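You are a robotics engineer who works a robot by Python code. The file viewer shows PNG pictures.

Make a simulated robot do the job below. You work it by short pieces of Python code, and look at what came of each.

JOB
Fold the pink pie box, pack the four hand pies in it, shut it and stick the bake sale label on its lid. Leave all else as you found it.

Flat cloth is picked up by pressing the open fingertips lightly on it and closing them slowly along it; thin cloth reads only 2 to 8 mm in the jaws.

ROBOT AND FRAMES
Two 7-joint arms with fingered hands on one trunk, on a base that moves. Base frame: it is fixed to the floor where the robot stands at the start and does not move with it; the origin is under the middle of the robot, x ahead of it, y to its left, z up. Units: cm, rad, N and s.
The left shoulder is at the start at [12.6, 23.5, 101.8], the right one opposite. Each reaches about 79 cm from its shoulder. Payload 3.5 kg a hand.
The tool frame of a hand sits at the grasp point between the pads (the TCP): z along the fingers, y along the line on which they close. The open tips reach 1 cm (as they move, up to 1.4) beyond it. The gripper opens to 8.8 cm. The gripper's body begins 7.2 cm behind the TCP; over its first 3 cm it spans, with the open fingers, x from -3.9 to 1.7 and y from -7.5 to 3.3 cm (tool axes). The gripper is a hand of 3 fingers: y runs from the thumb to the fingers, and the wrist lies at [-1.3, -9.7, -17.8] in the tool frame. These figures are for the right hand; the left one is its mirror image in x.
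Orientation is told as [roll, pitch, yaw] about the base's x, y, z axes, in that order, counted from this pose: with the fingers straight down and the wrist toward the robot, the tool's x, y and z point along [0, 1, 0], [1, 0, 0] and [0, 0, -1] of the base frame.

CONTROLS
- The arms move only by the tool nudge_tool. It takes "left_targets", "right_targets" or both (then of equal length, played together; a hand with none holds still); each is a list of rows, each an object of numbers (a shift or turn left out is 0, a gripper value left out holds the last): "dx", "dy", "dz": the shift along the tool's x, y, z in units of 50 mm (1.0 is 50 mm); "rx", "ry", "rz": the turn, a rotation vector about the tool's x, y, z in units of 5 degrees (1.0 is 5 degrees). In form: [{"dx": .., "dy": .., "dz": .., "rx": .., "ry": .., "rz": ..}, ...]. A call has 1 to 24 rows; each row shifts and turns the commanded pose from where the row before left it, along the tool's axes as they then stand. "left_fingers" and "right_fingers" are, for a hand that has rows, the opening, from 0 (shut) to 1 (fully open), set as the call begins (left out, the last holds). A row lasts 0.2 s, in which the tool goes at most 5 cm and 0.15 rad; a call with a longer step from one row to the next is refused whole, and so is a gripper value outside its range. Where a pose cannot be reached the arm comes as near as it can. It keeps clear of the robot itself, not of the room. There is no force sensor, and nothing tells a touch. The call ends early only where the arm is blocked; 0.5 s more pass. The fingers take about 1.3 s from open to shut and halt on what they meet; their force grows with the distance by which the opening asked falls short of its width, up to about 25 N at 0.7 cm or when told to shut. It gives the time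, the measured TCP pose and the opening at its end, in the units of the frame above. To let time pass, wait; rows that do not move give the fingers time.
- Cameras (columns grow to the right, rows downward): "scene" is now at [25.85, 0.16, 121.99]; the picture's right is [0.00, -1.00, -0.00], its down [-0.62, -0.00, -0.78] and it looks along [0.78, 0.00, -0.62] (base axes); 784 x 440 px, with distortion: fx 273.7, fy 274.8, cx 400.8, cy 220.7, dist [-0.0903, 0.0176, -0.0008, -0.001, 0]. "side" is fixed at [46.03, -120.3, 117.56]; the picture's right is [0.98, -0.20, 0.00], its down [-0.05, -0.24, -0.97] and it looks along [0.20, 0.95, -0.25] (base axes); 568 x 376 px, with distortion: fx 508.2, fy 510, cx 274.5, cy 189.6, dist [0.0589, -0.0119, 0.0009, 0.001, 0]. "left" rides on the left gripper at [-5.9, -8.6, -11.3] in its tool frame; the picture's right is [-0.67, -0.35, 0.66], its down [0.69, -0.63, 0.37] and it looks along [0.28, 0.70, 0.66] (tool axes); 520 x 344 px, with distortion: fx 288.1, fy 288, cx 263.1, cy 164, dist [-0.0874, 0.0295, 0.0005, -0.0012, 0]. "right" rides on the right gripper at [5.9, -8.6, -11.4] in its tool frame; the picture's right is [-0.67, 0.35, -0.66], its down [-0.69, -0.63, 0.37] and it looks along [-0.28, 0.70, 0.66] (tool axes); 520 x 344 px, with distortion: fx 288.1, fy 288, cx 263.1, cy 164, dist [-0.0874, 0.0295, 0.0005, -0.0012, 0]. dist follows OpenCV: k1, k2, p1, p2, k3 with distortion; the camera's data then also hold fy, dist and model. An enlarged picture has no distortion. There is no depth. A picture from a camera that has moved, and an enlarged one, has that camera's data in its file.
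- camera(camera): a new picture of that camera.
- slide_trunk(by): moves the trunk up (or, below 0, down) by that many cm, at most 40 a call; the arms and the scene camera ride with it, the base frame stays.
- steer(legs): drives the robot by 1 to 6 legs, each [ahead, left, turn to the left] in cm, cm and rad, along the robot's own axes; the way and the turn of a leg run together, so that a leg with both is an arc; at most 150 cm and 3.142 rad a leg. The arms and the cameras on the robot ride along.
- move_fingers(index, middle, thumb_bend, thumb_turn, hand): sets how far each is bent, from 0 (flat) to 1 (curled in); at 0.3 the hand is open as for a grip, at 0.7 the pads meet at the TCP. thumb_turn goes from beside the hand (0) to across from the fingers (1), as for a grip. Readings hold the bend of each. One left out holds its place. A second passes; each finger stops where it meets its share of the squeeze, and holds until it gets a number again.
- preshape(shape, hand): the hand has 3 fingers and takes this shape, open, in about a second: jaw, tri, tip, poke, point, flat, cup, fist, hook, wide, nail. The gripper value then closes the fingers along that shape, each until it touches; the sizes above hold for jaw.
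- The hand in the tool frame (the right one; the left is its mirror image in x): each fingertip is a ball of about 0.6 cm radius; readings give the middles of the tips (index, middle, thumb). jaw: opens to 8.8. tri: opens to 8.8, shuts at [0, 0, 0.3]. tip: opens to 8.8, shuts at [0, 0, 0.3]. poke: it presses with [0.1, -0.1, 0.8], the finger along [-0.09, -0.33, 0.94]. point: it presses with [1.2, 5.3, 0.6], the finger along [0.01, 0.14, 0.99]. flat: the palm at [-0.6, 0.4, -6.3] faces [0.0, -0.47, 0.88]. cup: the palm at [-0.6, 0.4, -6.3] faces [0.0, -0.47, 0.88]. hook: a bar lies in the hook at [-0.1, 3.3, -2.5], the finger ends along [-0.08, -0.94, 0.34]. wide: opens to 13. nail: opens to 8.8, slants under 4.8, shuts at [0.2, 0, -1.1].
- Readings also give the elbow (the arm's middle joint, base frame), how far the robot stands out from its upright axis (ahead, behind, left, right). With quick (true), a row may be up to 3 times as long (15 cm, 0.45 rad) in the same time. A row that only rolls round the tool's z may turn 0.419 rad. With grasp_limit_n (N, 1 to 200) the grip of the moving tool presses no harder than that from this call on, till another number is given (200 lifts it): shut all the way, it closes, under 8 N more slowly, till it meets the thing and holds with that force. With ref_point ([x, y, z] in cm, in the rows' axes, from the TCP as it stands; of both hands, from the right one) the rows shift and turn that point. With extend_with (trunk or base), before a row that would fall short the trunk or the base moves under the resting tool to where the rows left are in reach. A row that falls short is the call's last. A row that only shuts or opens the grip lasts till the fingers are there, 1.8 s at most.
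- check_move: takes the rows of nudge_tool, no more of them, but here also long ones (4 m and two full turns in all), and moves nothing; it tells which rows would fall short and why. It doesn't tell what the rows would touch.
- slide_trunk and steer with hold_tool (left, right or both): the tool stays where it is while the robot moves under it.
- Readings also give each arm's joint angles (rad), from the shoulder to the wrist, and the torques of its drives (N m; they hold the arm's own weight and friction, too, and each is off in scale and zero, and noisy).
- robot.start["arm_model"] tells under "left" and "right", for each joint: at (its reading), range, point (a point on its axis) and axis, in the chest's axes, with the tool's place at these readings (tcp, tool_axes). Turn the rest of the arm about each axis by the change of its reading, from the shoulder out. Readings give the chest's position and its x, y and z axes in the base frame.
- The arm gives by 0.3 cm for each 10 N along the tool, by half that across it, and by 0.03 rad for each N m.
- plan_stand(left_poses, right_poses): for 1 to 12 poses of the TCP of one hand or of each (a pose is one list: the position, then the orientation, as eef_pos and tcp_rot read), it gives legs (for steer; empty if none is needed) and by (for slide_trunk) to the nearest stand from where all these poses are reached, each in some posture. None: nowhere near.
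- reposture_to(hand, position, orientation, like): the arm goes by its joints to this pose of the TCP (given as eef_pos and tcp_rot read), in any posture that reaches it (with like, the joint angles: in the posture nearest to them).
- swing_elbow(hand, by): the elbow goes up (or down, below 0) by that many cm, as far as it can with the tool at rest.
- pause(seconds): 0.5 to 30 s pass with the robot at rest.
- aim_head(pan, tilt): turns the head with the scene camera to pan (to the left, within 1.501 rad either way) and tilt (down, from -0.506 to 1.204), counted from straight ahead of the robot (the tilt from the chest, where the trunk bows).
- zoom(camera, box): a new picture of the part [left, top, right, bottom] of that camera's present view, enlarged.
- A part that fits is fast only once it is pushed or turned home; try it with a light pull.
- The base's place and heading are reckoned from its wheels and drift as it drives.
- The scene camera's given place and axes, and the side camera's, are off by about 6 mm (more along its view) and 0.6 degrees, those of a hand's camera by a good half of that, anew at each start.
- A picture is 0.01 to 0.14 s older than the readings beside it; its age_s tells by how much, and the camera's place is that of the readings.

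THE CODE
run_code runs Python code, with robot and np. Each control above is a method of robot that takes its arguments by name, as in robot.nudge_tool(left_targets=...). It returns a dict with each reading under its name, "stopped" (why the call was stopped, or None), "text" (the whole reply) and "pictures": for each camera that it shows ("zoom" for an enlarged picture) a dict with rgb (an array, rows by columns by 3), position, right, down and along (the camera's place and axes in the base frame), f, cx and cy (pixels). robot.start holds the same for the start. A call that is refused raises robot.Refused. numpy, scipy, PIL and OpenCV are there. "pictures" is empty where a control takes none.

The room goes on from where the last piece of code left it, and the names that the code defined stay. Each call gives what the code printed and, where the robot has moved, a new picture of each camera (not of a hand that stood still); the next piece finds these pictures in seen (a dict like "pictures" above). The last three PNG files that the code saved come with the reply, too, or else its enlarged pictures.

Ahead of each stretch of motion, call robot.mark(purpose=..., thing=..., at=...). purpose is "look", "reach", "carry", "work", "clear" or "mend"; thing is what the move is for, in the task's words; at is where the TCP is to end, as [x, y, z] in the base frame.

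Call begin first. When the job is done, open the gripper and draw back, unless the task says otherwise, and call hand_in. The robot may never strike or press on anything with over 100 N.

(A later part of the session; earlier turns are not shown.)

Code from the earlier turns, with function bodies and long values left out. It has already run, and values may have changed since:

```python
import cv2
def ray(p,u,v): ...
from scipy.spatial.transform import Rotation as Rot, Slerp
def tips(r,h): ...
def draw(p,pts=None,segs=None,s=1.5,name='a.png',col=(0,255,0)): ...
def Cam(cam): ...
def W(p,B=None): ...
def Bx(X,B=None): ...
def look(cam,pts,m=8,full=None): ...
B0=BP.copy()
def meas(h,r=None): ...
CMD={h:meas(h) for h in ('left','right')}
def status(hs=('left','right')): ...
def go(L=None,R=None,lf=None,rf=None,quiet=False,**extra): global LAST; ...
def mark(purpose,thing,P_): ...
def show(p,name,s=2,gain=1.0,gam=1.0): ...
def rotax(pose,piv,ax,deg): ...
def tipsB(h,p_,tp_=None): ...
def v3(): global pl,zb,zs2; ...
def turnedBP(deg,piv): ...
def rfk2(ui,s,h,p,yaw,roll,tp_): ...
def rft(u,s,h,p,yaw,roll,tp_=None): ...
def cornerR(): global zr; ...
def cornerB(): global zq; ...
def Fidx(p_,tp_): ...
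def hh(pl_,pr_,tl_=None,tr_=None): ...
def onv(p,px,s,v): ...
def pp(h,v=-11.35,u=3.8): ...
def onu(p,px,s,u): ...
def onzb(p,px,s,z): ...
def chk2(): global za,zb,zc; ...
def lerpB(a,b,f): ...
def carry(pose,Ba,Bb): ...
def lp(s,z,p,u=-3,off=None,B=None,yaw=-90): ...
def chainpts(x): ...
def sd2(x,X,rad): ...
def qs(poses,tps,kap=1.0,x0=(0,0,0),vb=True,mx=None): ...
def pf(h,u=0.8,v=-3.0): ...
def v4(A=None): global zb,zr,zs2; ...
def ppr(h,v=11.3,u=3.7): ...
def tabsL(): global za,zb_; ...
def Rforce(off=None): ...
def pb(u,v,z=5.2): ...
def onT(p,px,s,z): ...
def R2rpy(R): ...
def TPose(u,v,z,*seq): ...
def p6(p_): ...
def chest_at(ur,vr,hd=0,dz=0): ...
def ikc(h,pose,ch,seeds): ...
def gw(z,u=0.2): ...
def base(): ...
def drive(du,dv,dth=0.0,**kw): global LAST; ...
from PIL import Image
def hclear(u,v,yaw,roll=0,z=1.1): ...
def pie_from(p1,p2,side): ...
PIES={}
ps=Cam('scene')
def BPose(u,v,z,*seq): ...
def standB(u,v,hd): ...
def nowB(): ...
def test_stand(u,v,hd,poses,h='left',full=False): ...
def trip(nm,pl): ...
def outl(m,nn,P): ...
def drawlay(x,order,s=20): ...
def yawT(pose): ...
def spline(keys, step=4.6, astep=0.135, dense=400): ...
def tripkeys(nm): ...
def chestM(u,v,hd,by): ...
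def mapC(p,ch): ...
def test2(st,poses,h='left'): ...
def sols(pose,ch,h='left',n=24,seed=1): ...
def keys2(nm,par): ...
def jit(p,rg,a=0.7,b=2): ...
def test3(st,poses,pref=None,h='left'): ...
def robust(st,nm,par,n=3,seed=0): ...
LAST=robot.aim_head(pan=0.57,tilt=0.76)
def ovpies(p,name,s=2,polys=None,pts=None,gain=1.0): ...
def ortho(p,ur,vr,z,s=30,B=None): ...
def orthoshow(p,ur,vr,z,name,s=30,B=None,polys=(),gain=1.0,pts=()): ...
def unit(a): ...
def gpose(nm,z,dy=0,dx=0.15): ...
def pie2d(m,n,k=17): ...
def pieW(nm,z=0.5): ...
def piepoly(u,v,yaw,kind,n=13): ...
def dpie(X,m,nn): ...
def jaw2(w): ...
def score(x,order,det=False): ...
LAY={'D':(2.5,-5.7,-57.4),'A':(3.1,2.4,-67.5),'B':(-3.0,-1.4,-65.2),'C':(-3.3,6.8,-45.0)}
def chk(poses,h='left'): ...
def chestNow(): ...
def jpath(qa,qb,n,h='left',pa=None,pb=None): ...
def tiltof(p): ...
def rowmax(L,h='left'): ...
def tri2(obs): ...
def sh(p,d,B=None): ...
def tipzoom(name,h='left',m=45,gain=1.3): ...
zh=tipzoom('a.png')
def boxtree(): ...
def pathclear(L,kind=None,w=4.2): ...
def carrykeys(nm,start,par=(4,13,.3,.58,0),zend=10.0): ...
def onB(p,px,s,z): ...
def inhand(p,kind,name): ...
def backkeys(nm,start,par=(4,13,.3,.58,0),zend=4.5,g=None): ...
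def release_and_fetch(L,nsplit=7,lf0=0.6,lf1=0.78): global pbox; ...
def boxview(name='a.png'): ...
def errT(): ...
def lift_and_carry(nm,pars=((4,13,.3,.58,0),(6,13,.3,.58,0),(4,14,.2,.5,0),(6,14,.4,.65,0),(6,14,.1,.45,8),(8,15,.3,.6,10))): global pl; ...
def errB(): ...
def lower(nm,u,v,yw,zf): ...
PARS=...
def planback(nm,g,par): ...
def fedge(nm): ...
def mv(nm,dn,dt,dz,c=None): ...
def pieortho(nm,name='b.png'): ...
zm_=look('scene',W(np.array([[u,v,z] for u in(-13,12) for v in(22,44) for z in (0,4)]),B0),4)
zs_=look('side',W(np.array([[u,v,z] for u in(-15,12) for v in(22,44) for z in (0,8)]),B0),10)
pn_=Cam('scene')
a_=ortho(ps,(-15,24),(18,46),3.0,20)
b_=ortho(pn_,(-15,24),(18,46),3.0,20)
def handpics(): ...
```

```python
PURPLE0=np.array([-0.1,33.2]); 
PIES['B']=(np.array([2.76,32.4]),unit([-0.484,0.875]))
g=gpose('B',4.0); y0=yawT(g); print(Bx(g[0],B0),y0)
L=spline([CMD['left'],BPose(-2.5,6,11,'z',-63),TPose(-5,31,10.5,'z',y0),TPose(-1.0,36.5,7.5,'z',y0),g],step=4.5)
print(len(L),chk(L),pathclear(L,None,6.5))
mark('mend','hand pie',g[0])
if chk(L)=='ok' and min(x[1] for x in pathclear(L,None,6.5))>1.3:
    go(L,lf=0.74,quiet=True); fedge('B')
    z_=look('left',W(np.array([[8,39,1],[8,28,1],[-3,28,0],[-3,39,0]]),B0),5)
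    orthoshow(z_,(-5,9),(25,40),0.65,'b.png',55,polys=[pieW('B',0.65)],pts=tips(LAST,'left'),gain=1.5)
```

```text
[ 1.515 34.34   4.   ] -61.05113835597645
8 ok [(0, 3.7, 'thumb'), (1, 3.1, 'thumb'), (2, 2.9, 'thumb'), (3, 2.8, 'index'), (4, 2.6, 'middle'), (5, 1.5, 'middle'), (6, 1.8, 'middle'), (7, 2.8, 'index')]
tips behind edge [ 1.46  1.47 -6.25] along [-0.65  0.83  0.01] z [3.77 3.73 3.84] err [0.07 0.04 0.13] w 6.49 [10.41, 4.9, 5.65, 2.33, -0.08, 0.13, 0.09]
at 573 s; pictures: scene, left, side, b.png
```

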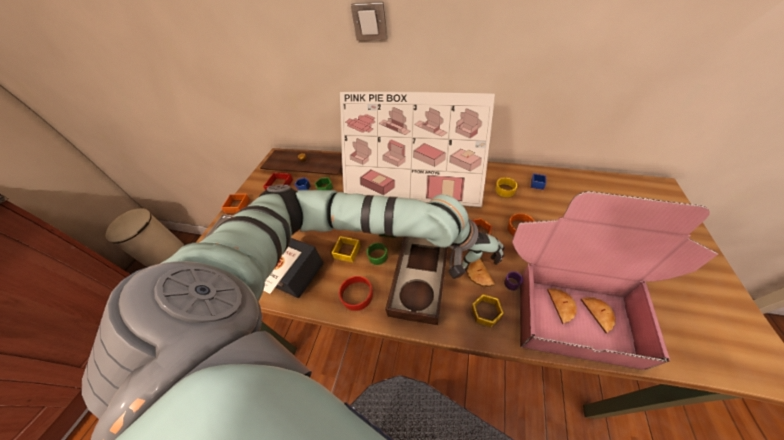

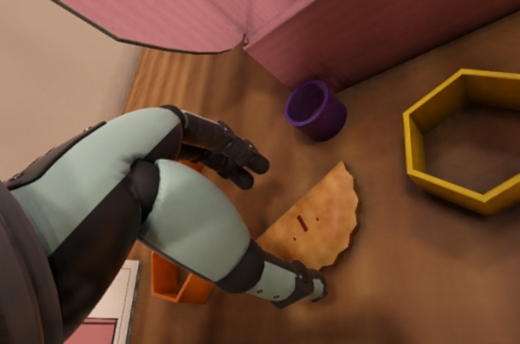

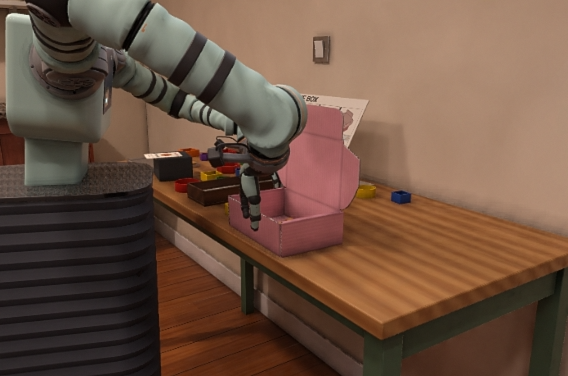

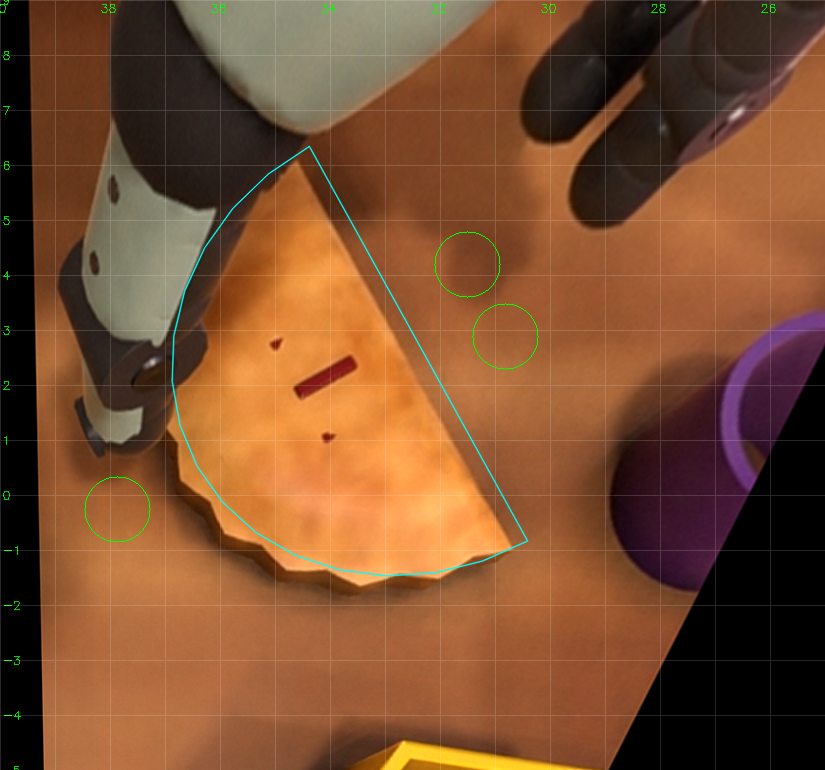

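```python
PIES['B']=(np.array([2.67,32.62]),unit([-0.488,0.873])); e=errT()
L=[sh(gpose('B',z,dy=0.15),[-e[0],-e[1],0]) for z in (1.8,0.7)]
go(L,quiet=True); fedge('B'); z_=tipzoom('a.png',m=50,gain=1.5)
```

```text
tips behind edge [ 1.8   1.82 -5.9 ] along [-0.85  0.63 -0.16] z [0.5  0.46 0.55] err [ 0.08 -0.17  0.15] w 6.49 [9.95, 4.78, 5.48, 2.67, -0.17, 0.17, 0.14]
at 574 s; pictures: scene, left, side, a.png
```

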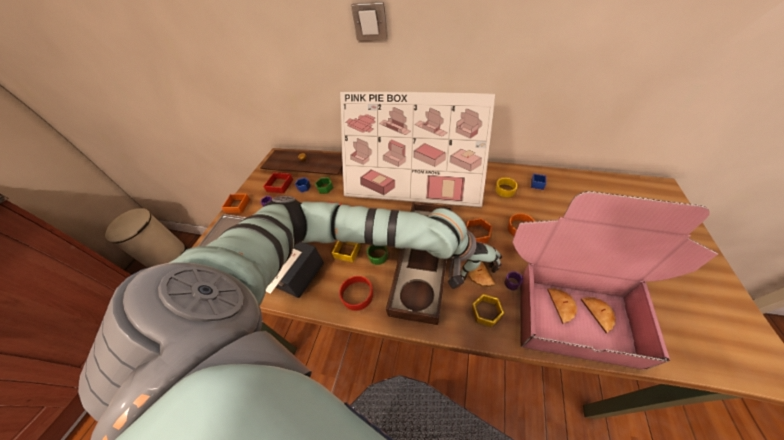

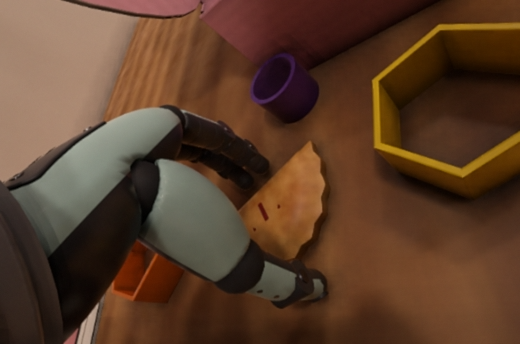

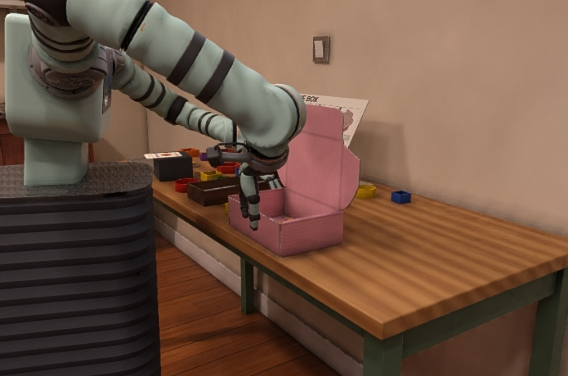

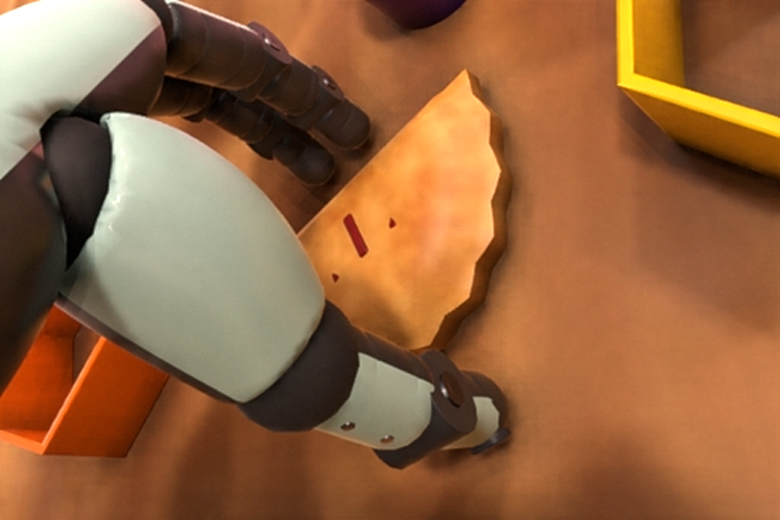

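```python
def pitch_tool(p,deg): return (p[0],p[1]@Rot.from_rotvec([np.radians(deg),0,0]).as_matrix())
c=mv('B',0.2,0.05,-0.3); c2=pitch_tool(c,-1.0)
print((c2[1]@np.array([0,-3,0.3]))[2]-(c[1]@np.array([0,-3,0.3]))[2])
if (c2[1]@np.array([0,-3,0.3]))[2]>(c[1]@np.array([0,-3,0.3]))[2]: c2=pitch_tool(c,1.0)
go([c2],quiet=True); fedge('B'); print(LAST['left_fingertips'])
```

```text
-0.052311527858767914
tips behind edge [ 1.58  1.59 -5.91] along [-0.81  0.67 -0.3 ] z [0.38 0.35 0.32] err [ 0.02 -0.17  0.28] w 6.43 [8.13, 5.39, 2.96, 1.07, 0.02, -0.35, -0.03]
[[-0.57, 3.76, 0.36], [0.91, 3.77, 0.4], [-0.05, -3.73, 0.3]]
at 574 s; pictures: scene, side
```

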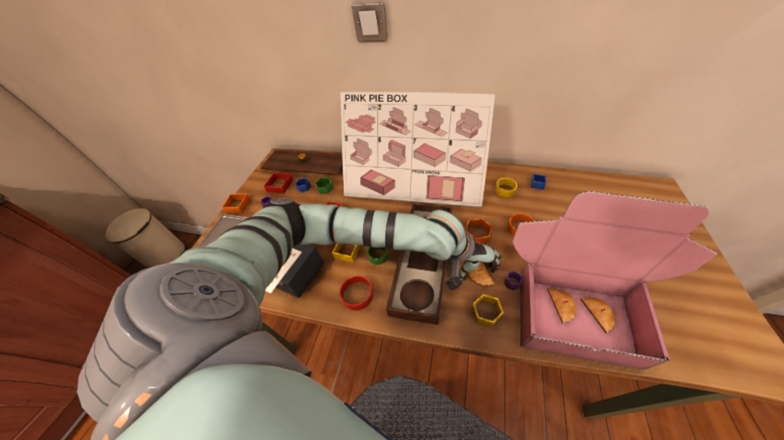

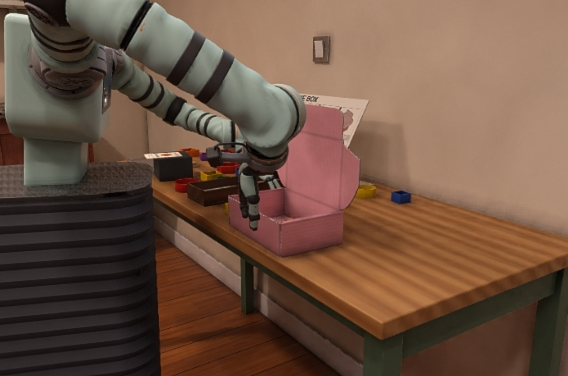

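```python
g_=sh(CMD['left'],[0,0,0.05]); go([g_]*4,lf=0.3,quiet=True,grasp_limit_n=6); fedge('B'); print(LAST['left_fingertips']); z1_=tipzoom('a.png',m=60,gain=1.5)
if 3.7<LAST['left_width']<4.5:
    g0=CMD['left']; go([sh(g0,[0,0,z]) for z in (0.7,1.8,3.2)],quiet=True); fedge('B'); print(LAST['left_fingertips']); z2_=tipzoom('b.png',m=60,gain=1.5)
    zs_=look('scene',tips(LAST,'left'),22); show(zs_,'c.png',1.2,1.4)
```

```text
tips behind edge [-0.06  0.13 -5.46] along [-0.76  0.75 -0.26] z [0.68 0.65 0.67] err [ 0.06 -0.17  0.45] w 4.02 [8.63, 4.48, 3.84, 1.08, -0.27, 0.01, 0.03]
[[-0.55, 2.1, 0.24], [0.96, 2.29, 0.27], [-0.04, -3.3, 0.2]]
tips behind edge [ 0.11  0.18 -5.29] along [-0.57  0.78 -0.1 ] z [3.34 3.32 3.31] err [ 0.13 -0.16 -0.01] w 3.9 [10.94, 5.0, 5.59, 2.1, -0.04, 0.29, 0.06]
[[-0.43, 2.25, 0.34], [0.92, 2.32, 0.36], [0.05, -3.15, 0.28]]
at 577 s; pictures: scene, left, side, a.png, b.png, c.png
```

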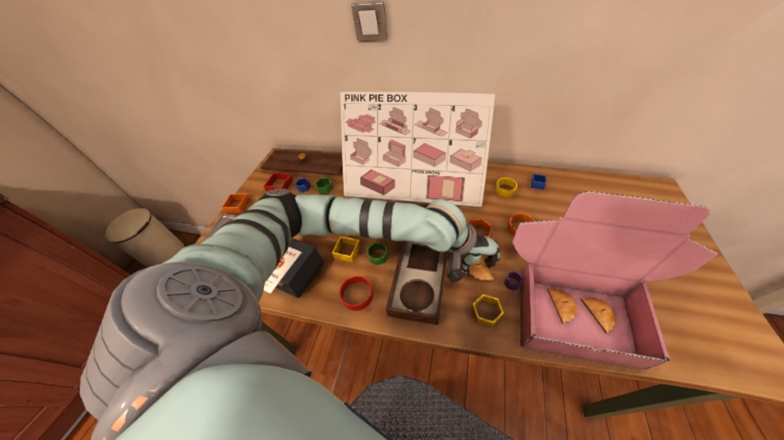

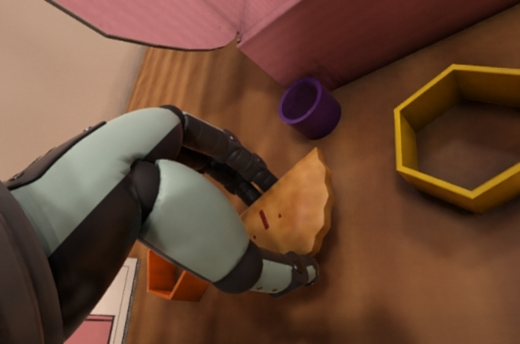

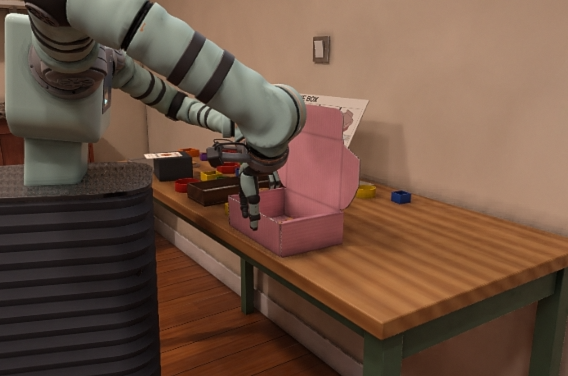

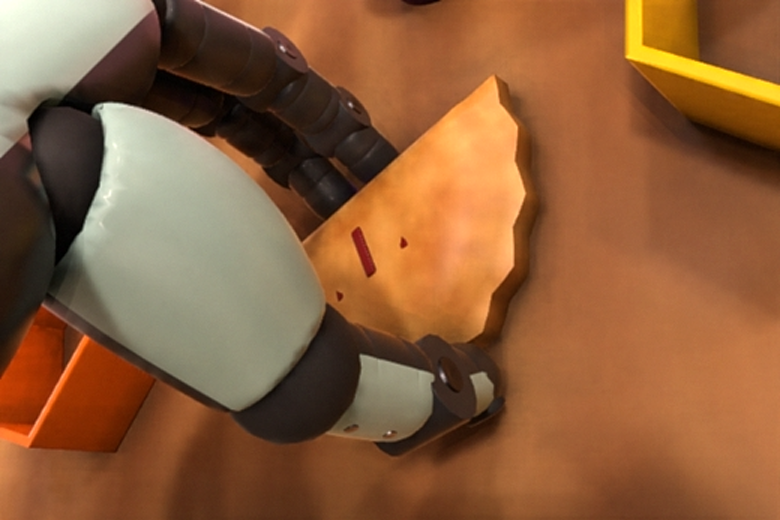

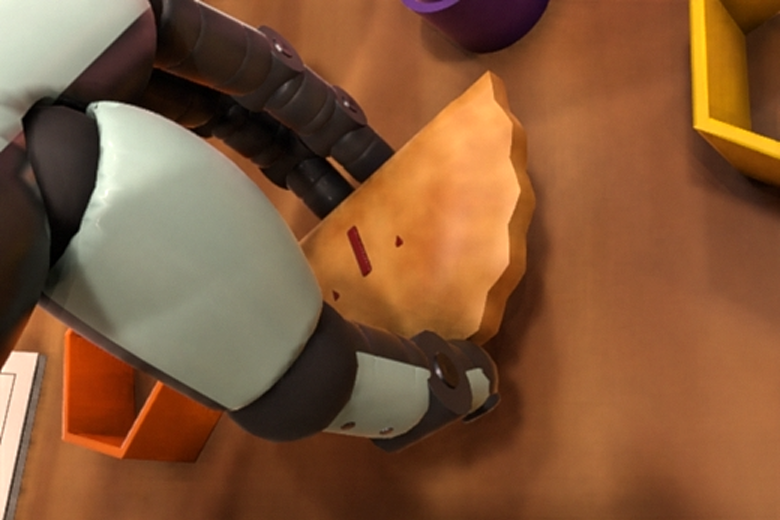

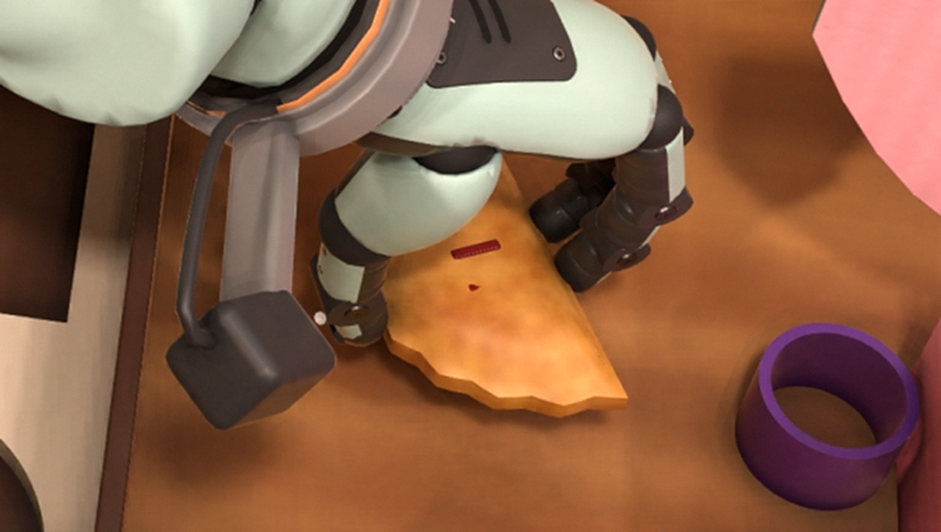

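```python
T_=tips(LAST,'left')
zs_=look('scene',T_,8); draw(zs_,T_,[],s=1.2,name='a.png') if False else ovpies(zs_,'a.png',1,polys=[],pts=T_,gain=1.5)
z3_=look('left',T_[2:3],32); ovpies(z3_,'b.png',2,polys=[],pts=T_,gain=1.5)
X,e=tri2([(z2_,(489,72),1.5),(look('scene',T_,22),(627,397),1.2)]); P_,R=meas('left'); print('corner in tool',(R.T@(X-P_)).round(2),e)
zd_=look('side',T_,14); show(zd_,'c.png',1.5,1.5)
```

```text
corner in tool [-3.74  1.89  0.98] [0.03, 0.03]
at 577 s; pictures: a.png, b.png, c.png
```

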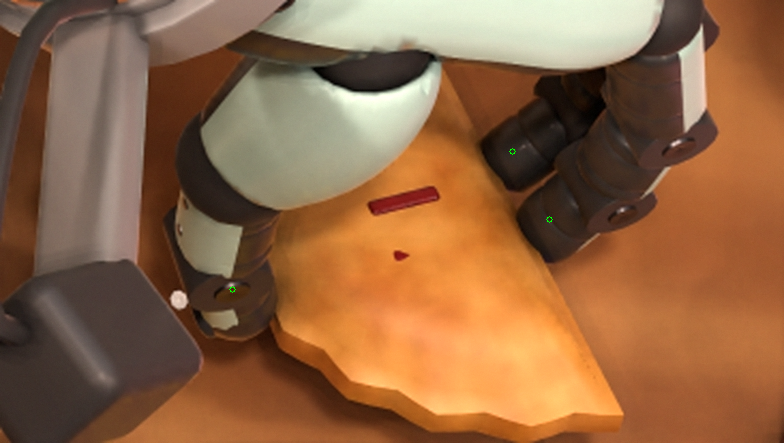

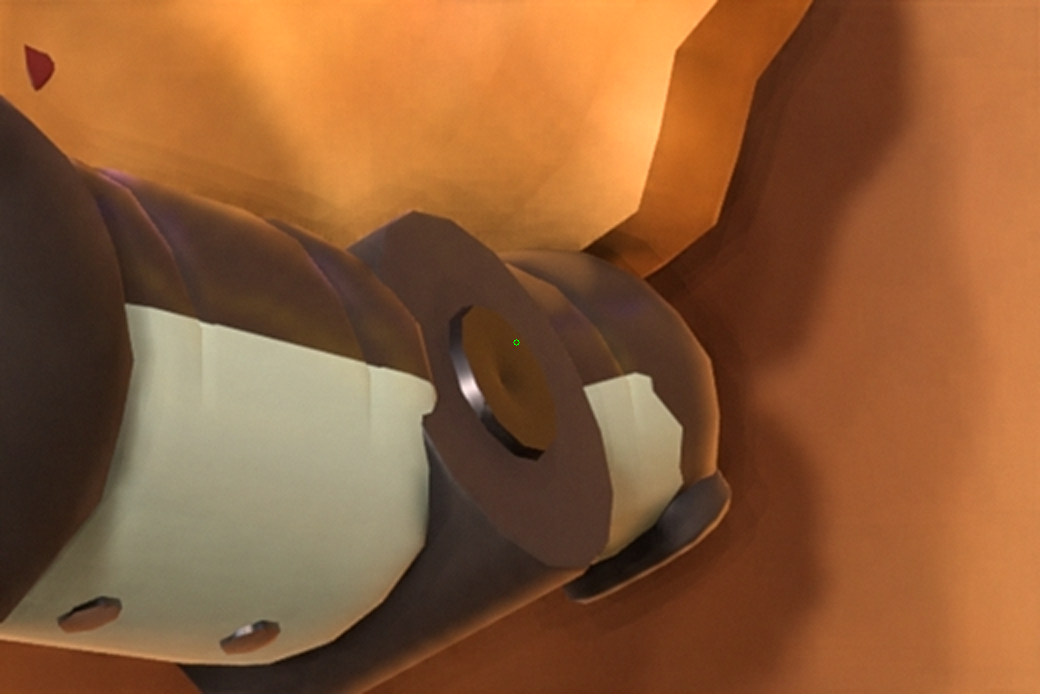

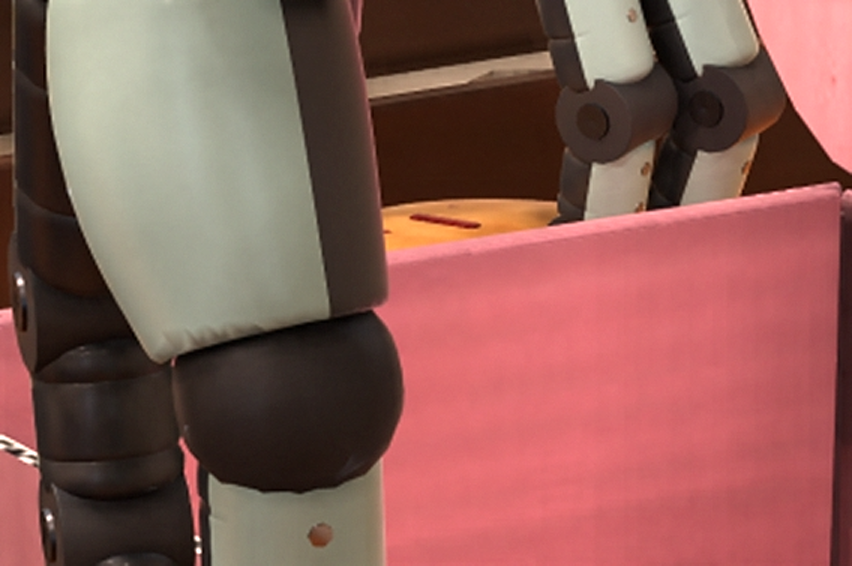

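```python
INBOX={'A':(np.array([2.22,4.7]),unit([0.383,-0.924])),'D':(np.array([1.55,-3.25]),unit([0.54,-0.84]))}
def placeinfo(u,v,yw,kind,dy=-0.4,wrel=5.2):
    y=np.array([np.cos(np.radians(yw)),np.sin(np.radians(yw))]); xx=np.array([-y[1],y[0]]); c=np.array([u,v])
    m,nn,P=piepoly(*(c+dy*y),yw,kind,25); T_=np.array([c+(wrel/2+.58)*y-0.5*xx,c+(wrel/2+.58)*y+0.9*xx,c-(wrel/2+.62)*y])
    return {k:(round(float(min(dpie(outl(m,nn,P),*v_).min(),dpie(outl(*v_,pie2d(*v_,25)),m,nn).min())),2),round(float(dpie(T_,*v_).min()-.6),2)) for k,v_ in INBOX.items()},'umin',P[:,0].min().round(2),'vmax',P[:,1].max().round(2),'hand',round(float(hclear(u,v,yw,z=1.1)),2)
for t_ in [(-3.05,-1.25,-65),(-3.2,-1.45,-62),(-3.3,-1.5,-60),(-3.2,-1.6,-58)]: print(t_,placeinfo(*t_,'B'))
```

```text
(-3.05, -1.25, -65) ({'A': (0.25, 2.75), 'D': (1.72, 0.3)}, 'umin', -6.3, 'vmax', 1.61, 'hand', 2.17)
(-3.2, -1.45, -62) ({'A': (0.42, 3.15), 'D': (1.84, 0.24)}, 'umin', -6.39, 'vmax', 1.43, 'hand', 1.84)
(-3.3, -1.5, -60) ({'A': (0.48, 3.39), 'D': (1.99, 0.28)}, 'umin', -6.45, 'vmax', 1.4, 'hand', 1.63)
(-3.2, -1.6, -58) ({'A': (0.46, 3.45), 'D': (2.0, 0.17)}, 'umin', -6.31, 'vmax', 1.33, 'hand', 1.62)
at 577 s; pictures: none, as the robot has not moved
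```

```python
LAY['B']=(-3.2,-1.45,-62); y0=yawT(CMD['left'])
k=[CMD['left'],TPose(-1.2,36.3,7.3,'z',y0),TPose(-6.0,32.5,9.8,'z',y0),BPose(-2.6,8,10,'z',-61),BPose(-2.9,0.2,8.6,'z',-62),BPose(-3.2,-1.45,3.5,'z',-62)]
L=spline(k,step=3.2); pc=pathclear(L,'B'); print(len(L),chk(L),pc)
if chk(L)=='ok' and min(x[1] for x in pc)>0.6:
    mark('carry','hand pie',BPose(*LAY['B'][:2],1.1)[0]); go(L,quiet=True); status(('left',)); tipzoom('a.png',m=100,gain=1.6)
```

```text
12 ok [(0, 3.3, 'index'), (1, 3.3, 'index'), (2, 3.0, 'middle'), (3, 3.4, 'middle'), (4, 2.1, 'pie'), (5, 1.9, 'pie'), (6, 2.0, 'pie'), (7, 1.9, 'thumb'), (8, 2.6, 'pie'), (9, 2.2, 'pie'), (10, 1.4, 'pie'), (11, 1.1, 'pie')]
left tcp [-3.36 -1.7   3.3 ] err [-0.16 -0.25 -0.2 ] [0.1 0.1 0.1] w 3.89 bend [0.56, 0.54, 0.51, 1.0]
   tips [[-2.68, -3.89, 2.95], [-1.46, -3.31, 2.93], [-4.81, 1.06, 3.15]] tq [11.6, 0.42, 5.13, 2.93, -0.28, 0.17, 0.07] q [1.12, 0.14, -1.2, 1.46, 0.9, -1.31, 1.14] elb [-4. 36. 22.]
at 580 s; pictures: scene, left, side, a.png
```

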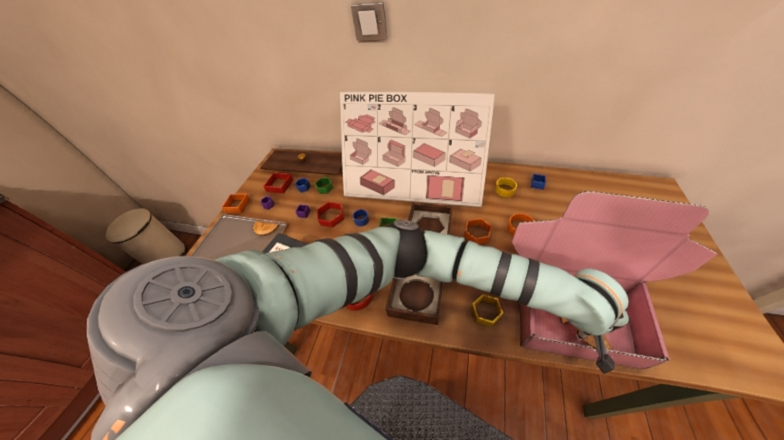

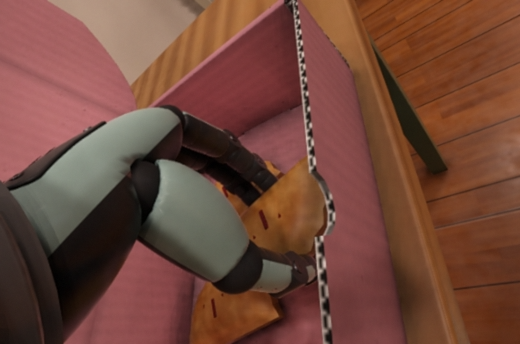

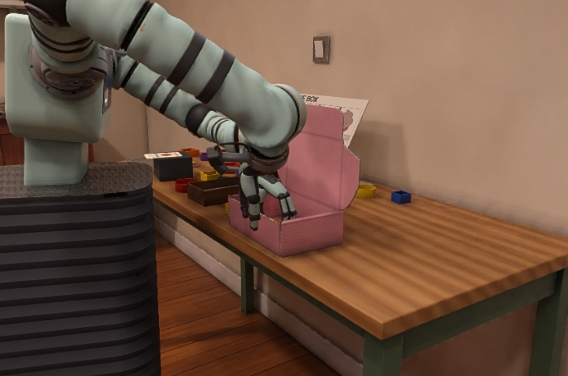

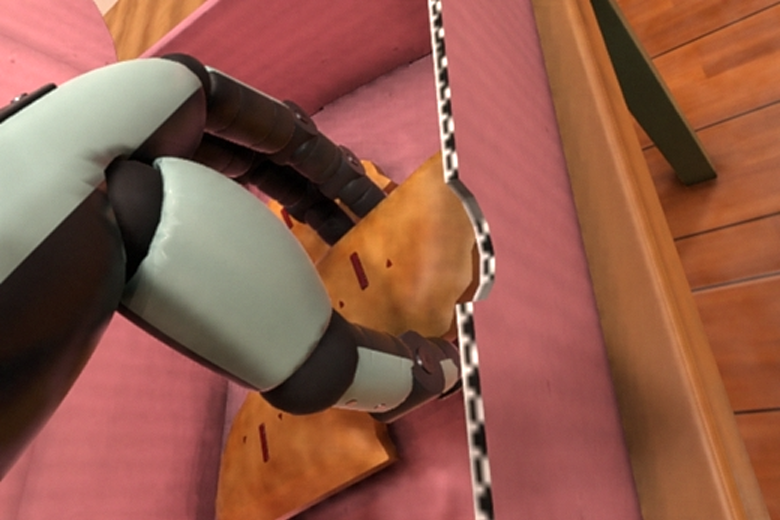

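```python
def slit(p):
    im=p['rgb'].astype(float); r,g,b=im[...,0],im[...,1],im[...,2]
    m=((g<0.30*r)&(r>45)&(b<0.32*r)).astype(np.uint8); n,lab,st_,ce=cv2.connectedComponentsWithStats(m)
    out=[]
    for i in range(1,n):
        if st_[i,4]>8 and st_[i,4]<1500:
            o,d=ray(p,*ce[i]); out.append((st_[i,4],ce[i].round(1),o,d))
    return out
def slit_tool(p,pose):
    res=[]
    for a,c,o,d in slit(p):
        o=pose[1].T@(o-pose[0]); d=pose[1].T@d; X=o+d*(-0.6-o[2])/d[2]
        if np.abs(X[:2]).max()<2: res.append((int(a),X[:2].round(2).tolist()))
    return res
znow=look('left',tips(LAST,'left'),60); Pn_=meas('left')
def camtool(p,ref,pose): # pose of tool for picture p, from the fixed mount
    Rp=np.c_[p['right'],p['down'],p['along']]; Rr=np.c_[ref['right'],ref['down'],ref['along']]; D_=Rp@Rr.T
    return (np.array(p['position'])+D_@(pose[0]-np.array(ref['position'])),D_@pose[1])
for lab,p in [('table',z1_),('lifted',z2_),('now',znow),('D lifted',zh)]: print(lab,slit_tool(p,camtool(p,znow,Pn_)))
print(LAST['left_fingertips'])
L=[BPose(-3.12,-1.33,2.1,'z',-62),BPose(-3.12,-1.33,1.2,'z',-62)]; go(L,quiet=True); status(('left',)); tipzoom('a.png',m=100,gain=1.6)
```

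```text
table [(158, [0.54, -0.45]), (13, [-0.39, -0.99]), (9, [1.48, -0.87])]
lifted [(165, [0.57, -0.38]), (12, [-0.35, -0.9])]
now [(165, [0.6, -0.34]), (13, [-0.32, -0.89])]
D lifted [(18, [-0.24, -0.25]), (277, [0.7, -0.69]), (10, [1.6, -0.25])]
[[-0.43, 2.25, 0.34], [0.92, 2.32, 0.36], [0.03, -3.12, 0.16]]
left tcp [-3.14 -1.31  1.22] err [-0.02  0.02  0.02] [0.1 0.1 0.1] w 3.89 bend [0.56, 0.54, 0.51, 1.0]
   tips [[-2.46, -3.5, 0.88], [-1.24, -2.93, 0.85], [-4.58, 1.45, 1.07]] tq [11.72, -0.02, 5.22, 3.07, -0.25, 0.05, 0.13] q [1.11, 0.14, -1.24, 1.42, 0.86, -1.24, 1.12] elb [-4. 37. 21.]
at 580 s; pictures: scene, left, side, a.png
```

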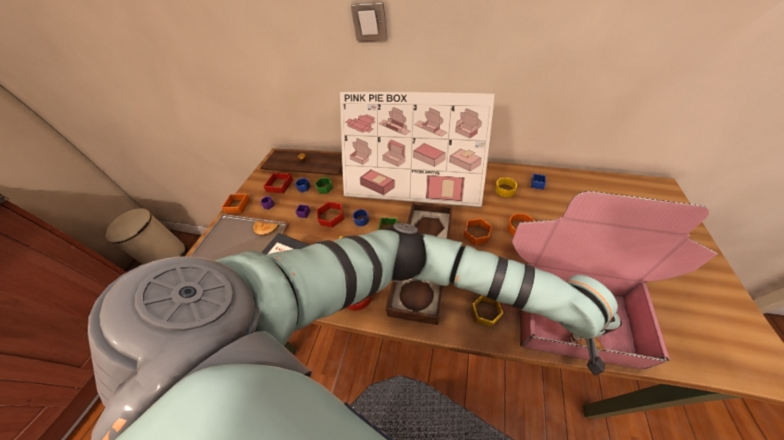

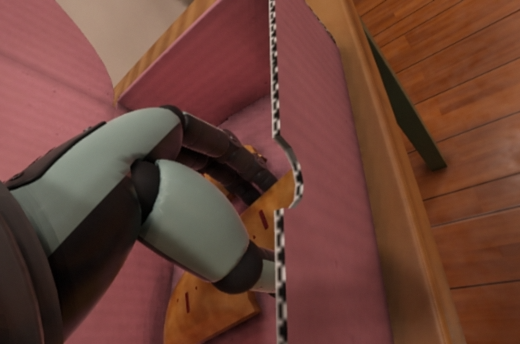

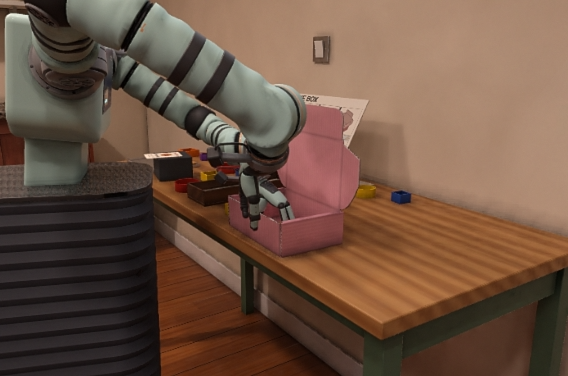

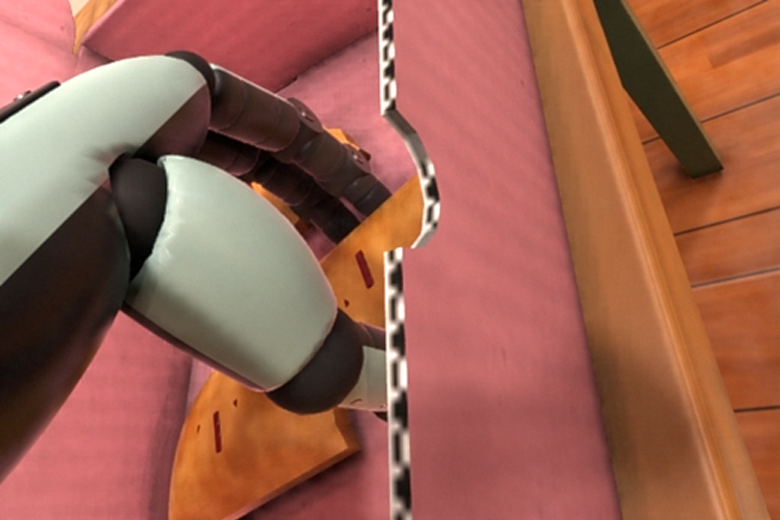

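```python
g=gpose('C',4.3,dy=-0.9); 
for par in PARS[:3]:
    L=planback('C',g,par); k=carrykeys('C',gpose('C',4.3,dy=-2.0),par)
    print(par,len(L),chk(L[:24]),chk(L[1::2]+[gpose('C',1.1,dy=-2)]+k[1:]+[BPose(*LAY['C'][:2],1.0,'z',LAY['C'][2])]),pathclear(L,None,5.3))
L=planback('C',g,PARS[0])
release_and_fetch(L,6,lf0=0.6,lf1=0.665); fedge('C'); pieortho('C'); zb=boxview()
```

```text
(4, 13, 0.3, 0.58, 0) 21 ok ok [(0, 2.0, 'thumb'), (1, 2.3, 'thumb'), (2, 3.2, 'thumb'), (3, 3.8, 'thumb'), (4, 3.3, 'thumb'), (5, 3.7, 'middle'), (6, 3.4, 'middle'), (7, 3.2, 'middle')]
(6, 13, 0.3, 0.58, 0) 22 ok ok [(0, 2.0, 'thumb'), (1, 2.3, 'thumb'), (2, 3.1, 'thumb'), (4, 3.3, 'thumb'), (5, 3.8, 'middle'), (6, 3.8, 'middle'), (7, 3.1, 'middle')]
(4, 14, 0.2, 0.5, 0) 21 ok ok [(0, 2.0, 'thumb'), (1, 2.3, 'thumb'), (2, 3.2, 'thumb'), (3, 3.7, 'thumb'), (4, 3.3, 'thumb'), (5, 3.7, 'middle'), (6, 3.4, 'middle'), (7, 3.2, 'middle')]
rest ok
left tcp [ 7.63 82.76  4.5 ] err [0.03 0.27 0.2 ] [-0.2  0.  -0.3] w 5.73 bend [0.44, 0.44, 0.44, 0.99]
   tips [[11.2, 82.4, 4.2], [11.11, 83.86, 4.18], [4.16, 82.56, 4.29]] tq [2.65, 11.78, 2.64, -2.65, 0.13, 0.14, 0.09] q [0.83, 1.93, -1.88, 1.53, 1.03, 0.26, 0.9] elb [-17.  75.  46.]
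586.8
tips behind edge [ 0.39  0.38 -6.64] along [-0.43  1.04  0.1 ] z [4.2  4.18 4.29] err [0.04 0.26 0.2 ] w 5.73 [2.65, 11.78, 2.64, -2.65, 0.13, 0.14, 0.09]
at 587 s; pictures: scene, left, side, b.png, a.png
```

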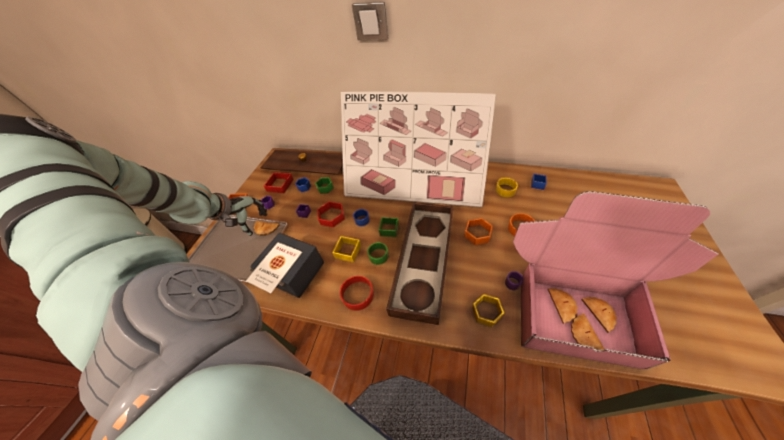

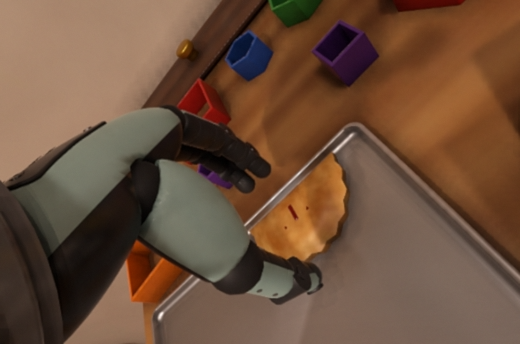

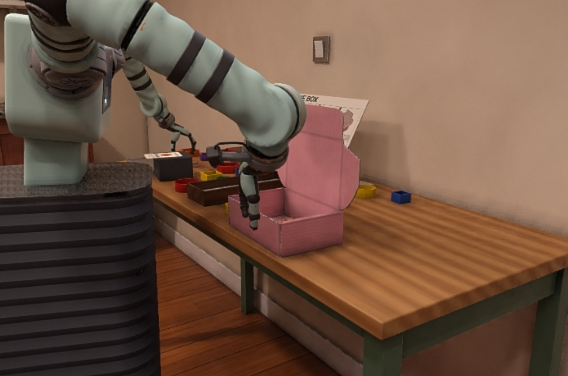

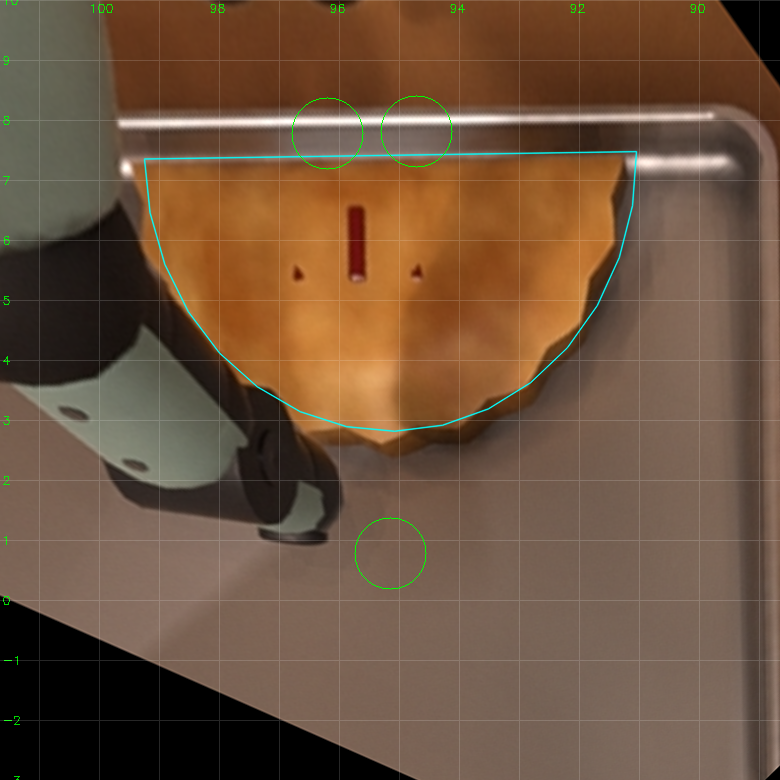

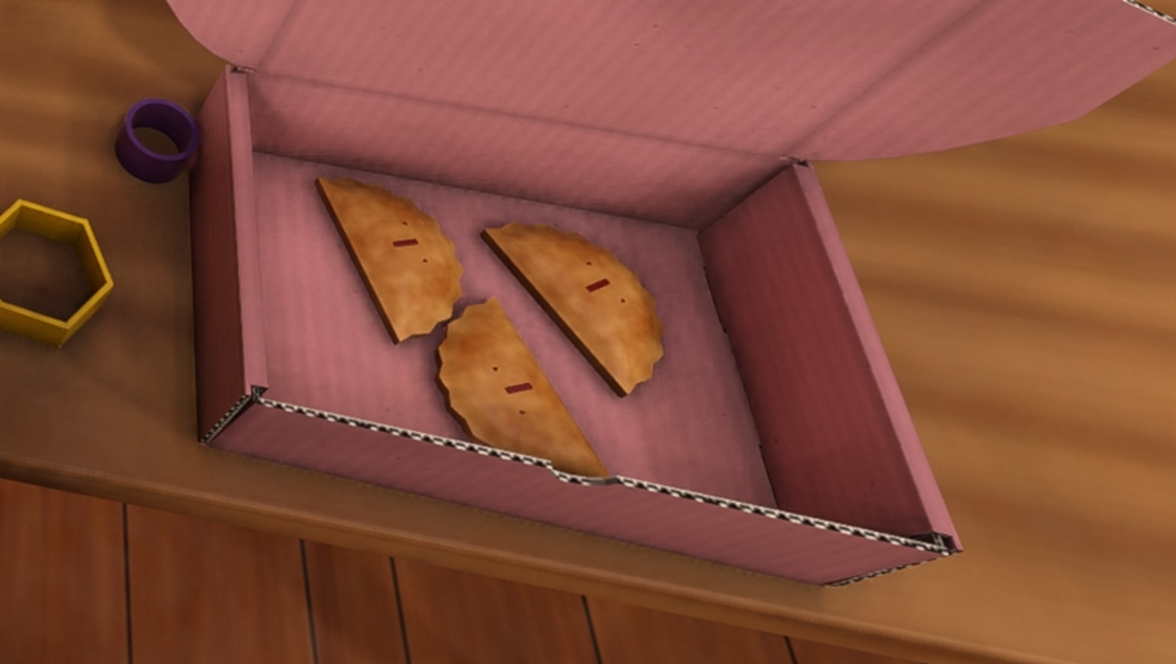

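```python
PIES['C']=(np.array([7.36,95.35]),unit([-1,-0.012])); fedge('C')
L=[mv('C',0.25,0,-1.3),mv('C',0.28,0,-2.2)]
mark('reach','hand pie',L[-1][0]); go(L,quiet=True); fedge('C'); pieortho('C','a.png')
T_=Bx(tips(LAST,'left'),B0); dz=1.6-T_[:2,2].mean(); dt=-(T_[:2,1].mean()-95.35-0.1)
L=[mv('C',0.4,dt,dz*0.7),mv('C',0.95,dt,dz),mv('C',1.5,dt,dz)]
if abs(dz)<0.7:
    mark('work','hand pie',L[-1][0]); go(L,quiet=True); fedge('C'); pieortho('C')
```

```text
tips behind edge [ 0.45  0.43 -6.58] along [-0.63  0.84 -0.12] z [4.2  4.18 4.29] err [0.04 0.26 0.2 ] w 5.73 [2.65, 11.78, 2.64, -2.65, 0.13, 0.14, 0.09]
tips behind edge [ 0.33  0.31 -6.7 ] along [-0.85  0.62 -0.34] z [1.93 1.92 2.02] err [0.2  0.05 0.13] w 5.73 [2.78, 12.49, 2.22, -2.68, 0.08, 0.21, 0.09]
tips behind edge [-1.02 -1.03 -8.04] along [-0.85  0.62 -0.34] z [1.56 1.55 1.65] err [ 0.36 -0.16  0.08] w 5.76 [1.86, 12.0, 1.72, -2.73, 0.0, 0.15, 0.12]
at 589 s; pictures: scene, left, side, a.png, b.png
```

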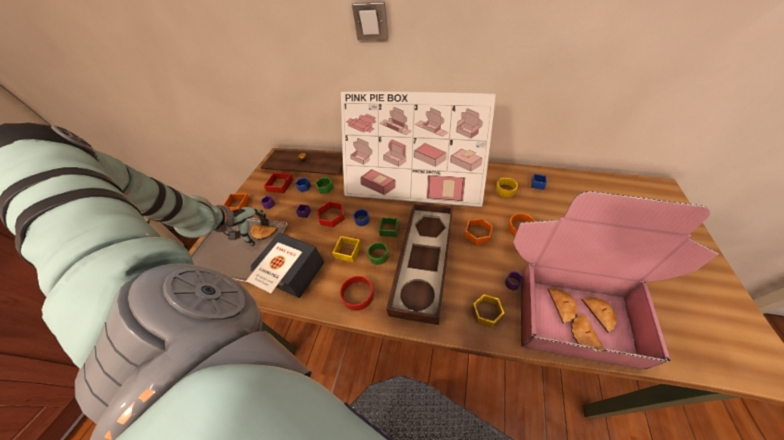

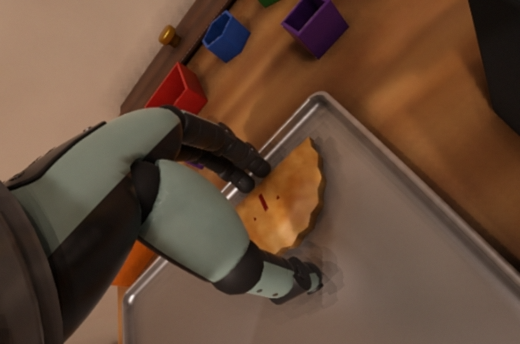

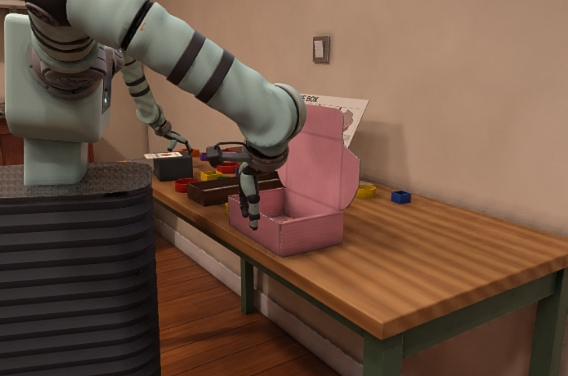

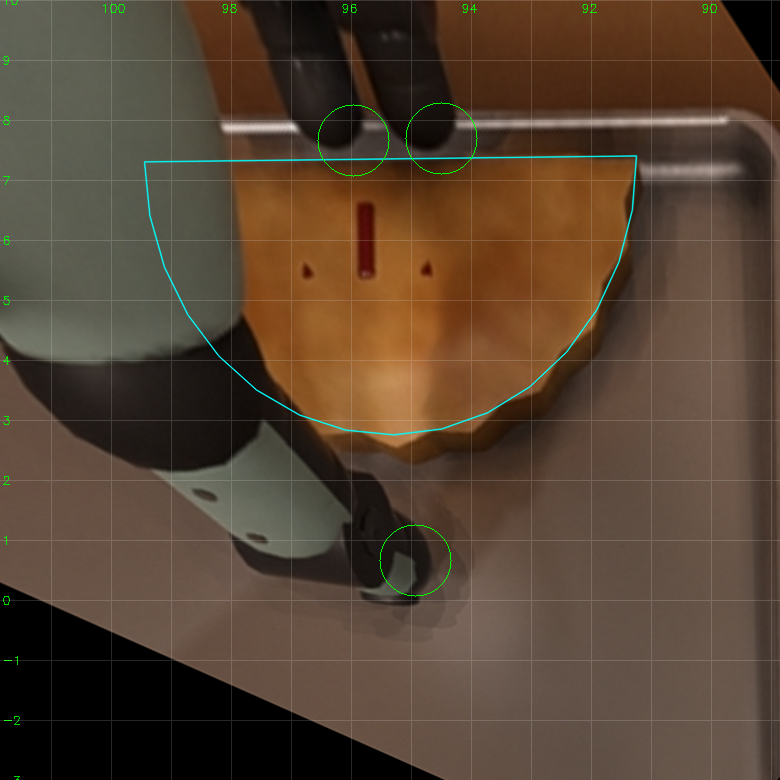

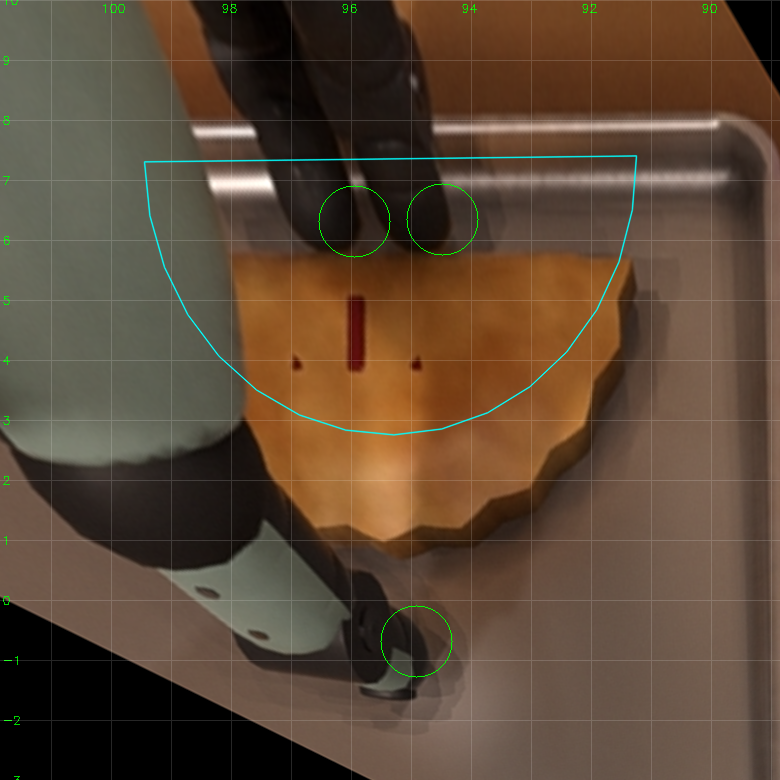

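```python
PIES['C']=(np.array([5.75,95.4]),unit([-1,0.0]))
c1=pitch_tool(mv('C',-0.45,0.3,-0.35),-0.6); c2=pitch_tool(mv('C',-0.6,0.3,-0.8),-1.2)
mark('reach','hand pie',c2[0]); go([c1,c2],quiet=True); fedge('C'); print(LAST['left_fingertips'])
```

```text
tips behind edge [ 1.11  1.07 -6.03] along [-0.7   0.77 -0.15] z [0.93 0.92 0.96] err [ 0.26 -0.24  0.19] w 5.77 [1.98, 10.79, 1.31, -1.62, -0.08, -0.08, 0.1]
[[-0.53, 3.55, 0.3], [0.94, 3.53, 0.31], [0.08, -3.58, 0.15]]
at 590 s; pictures: scene, left, side
```

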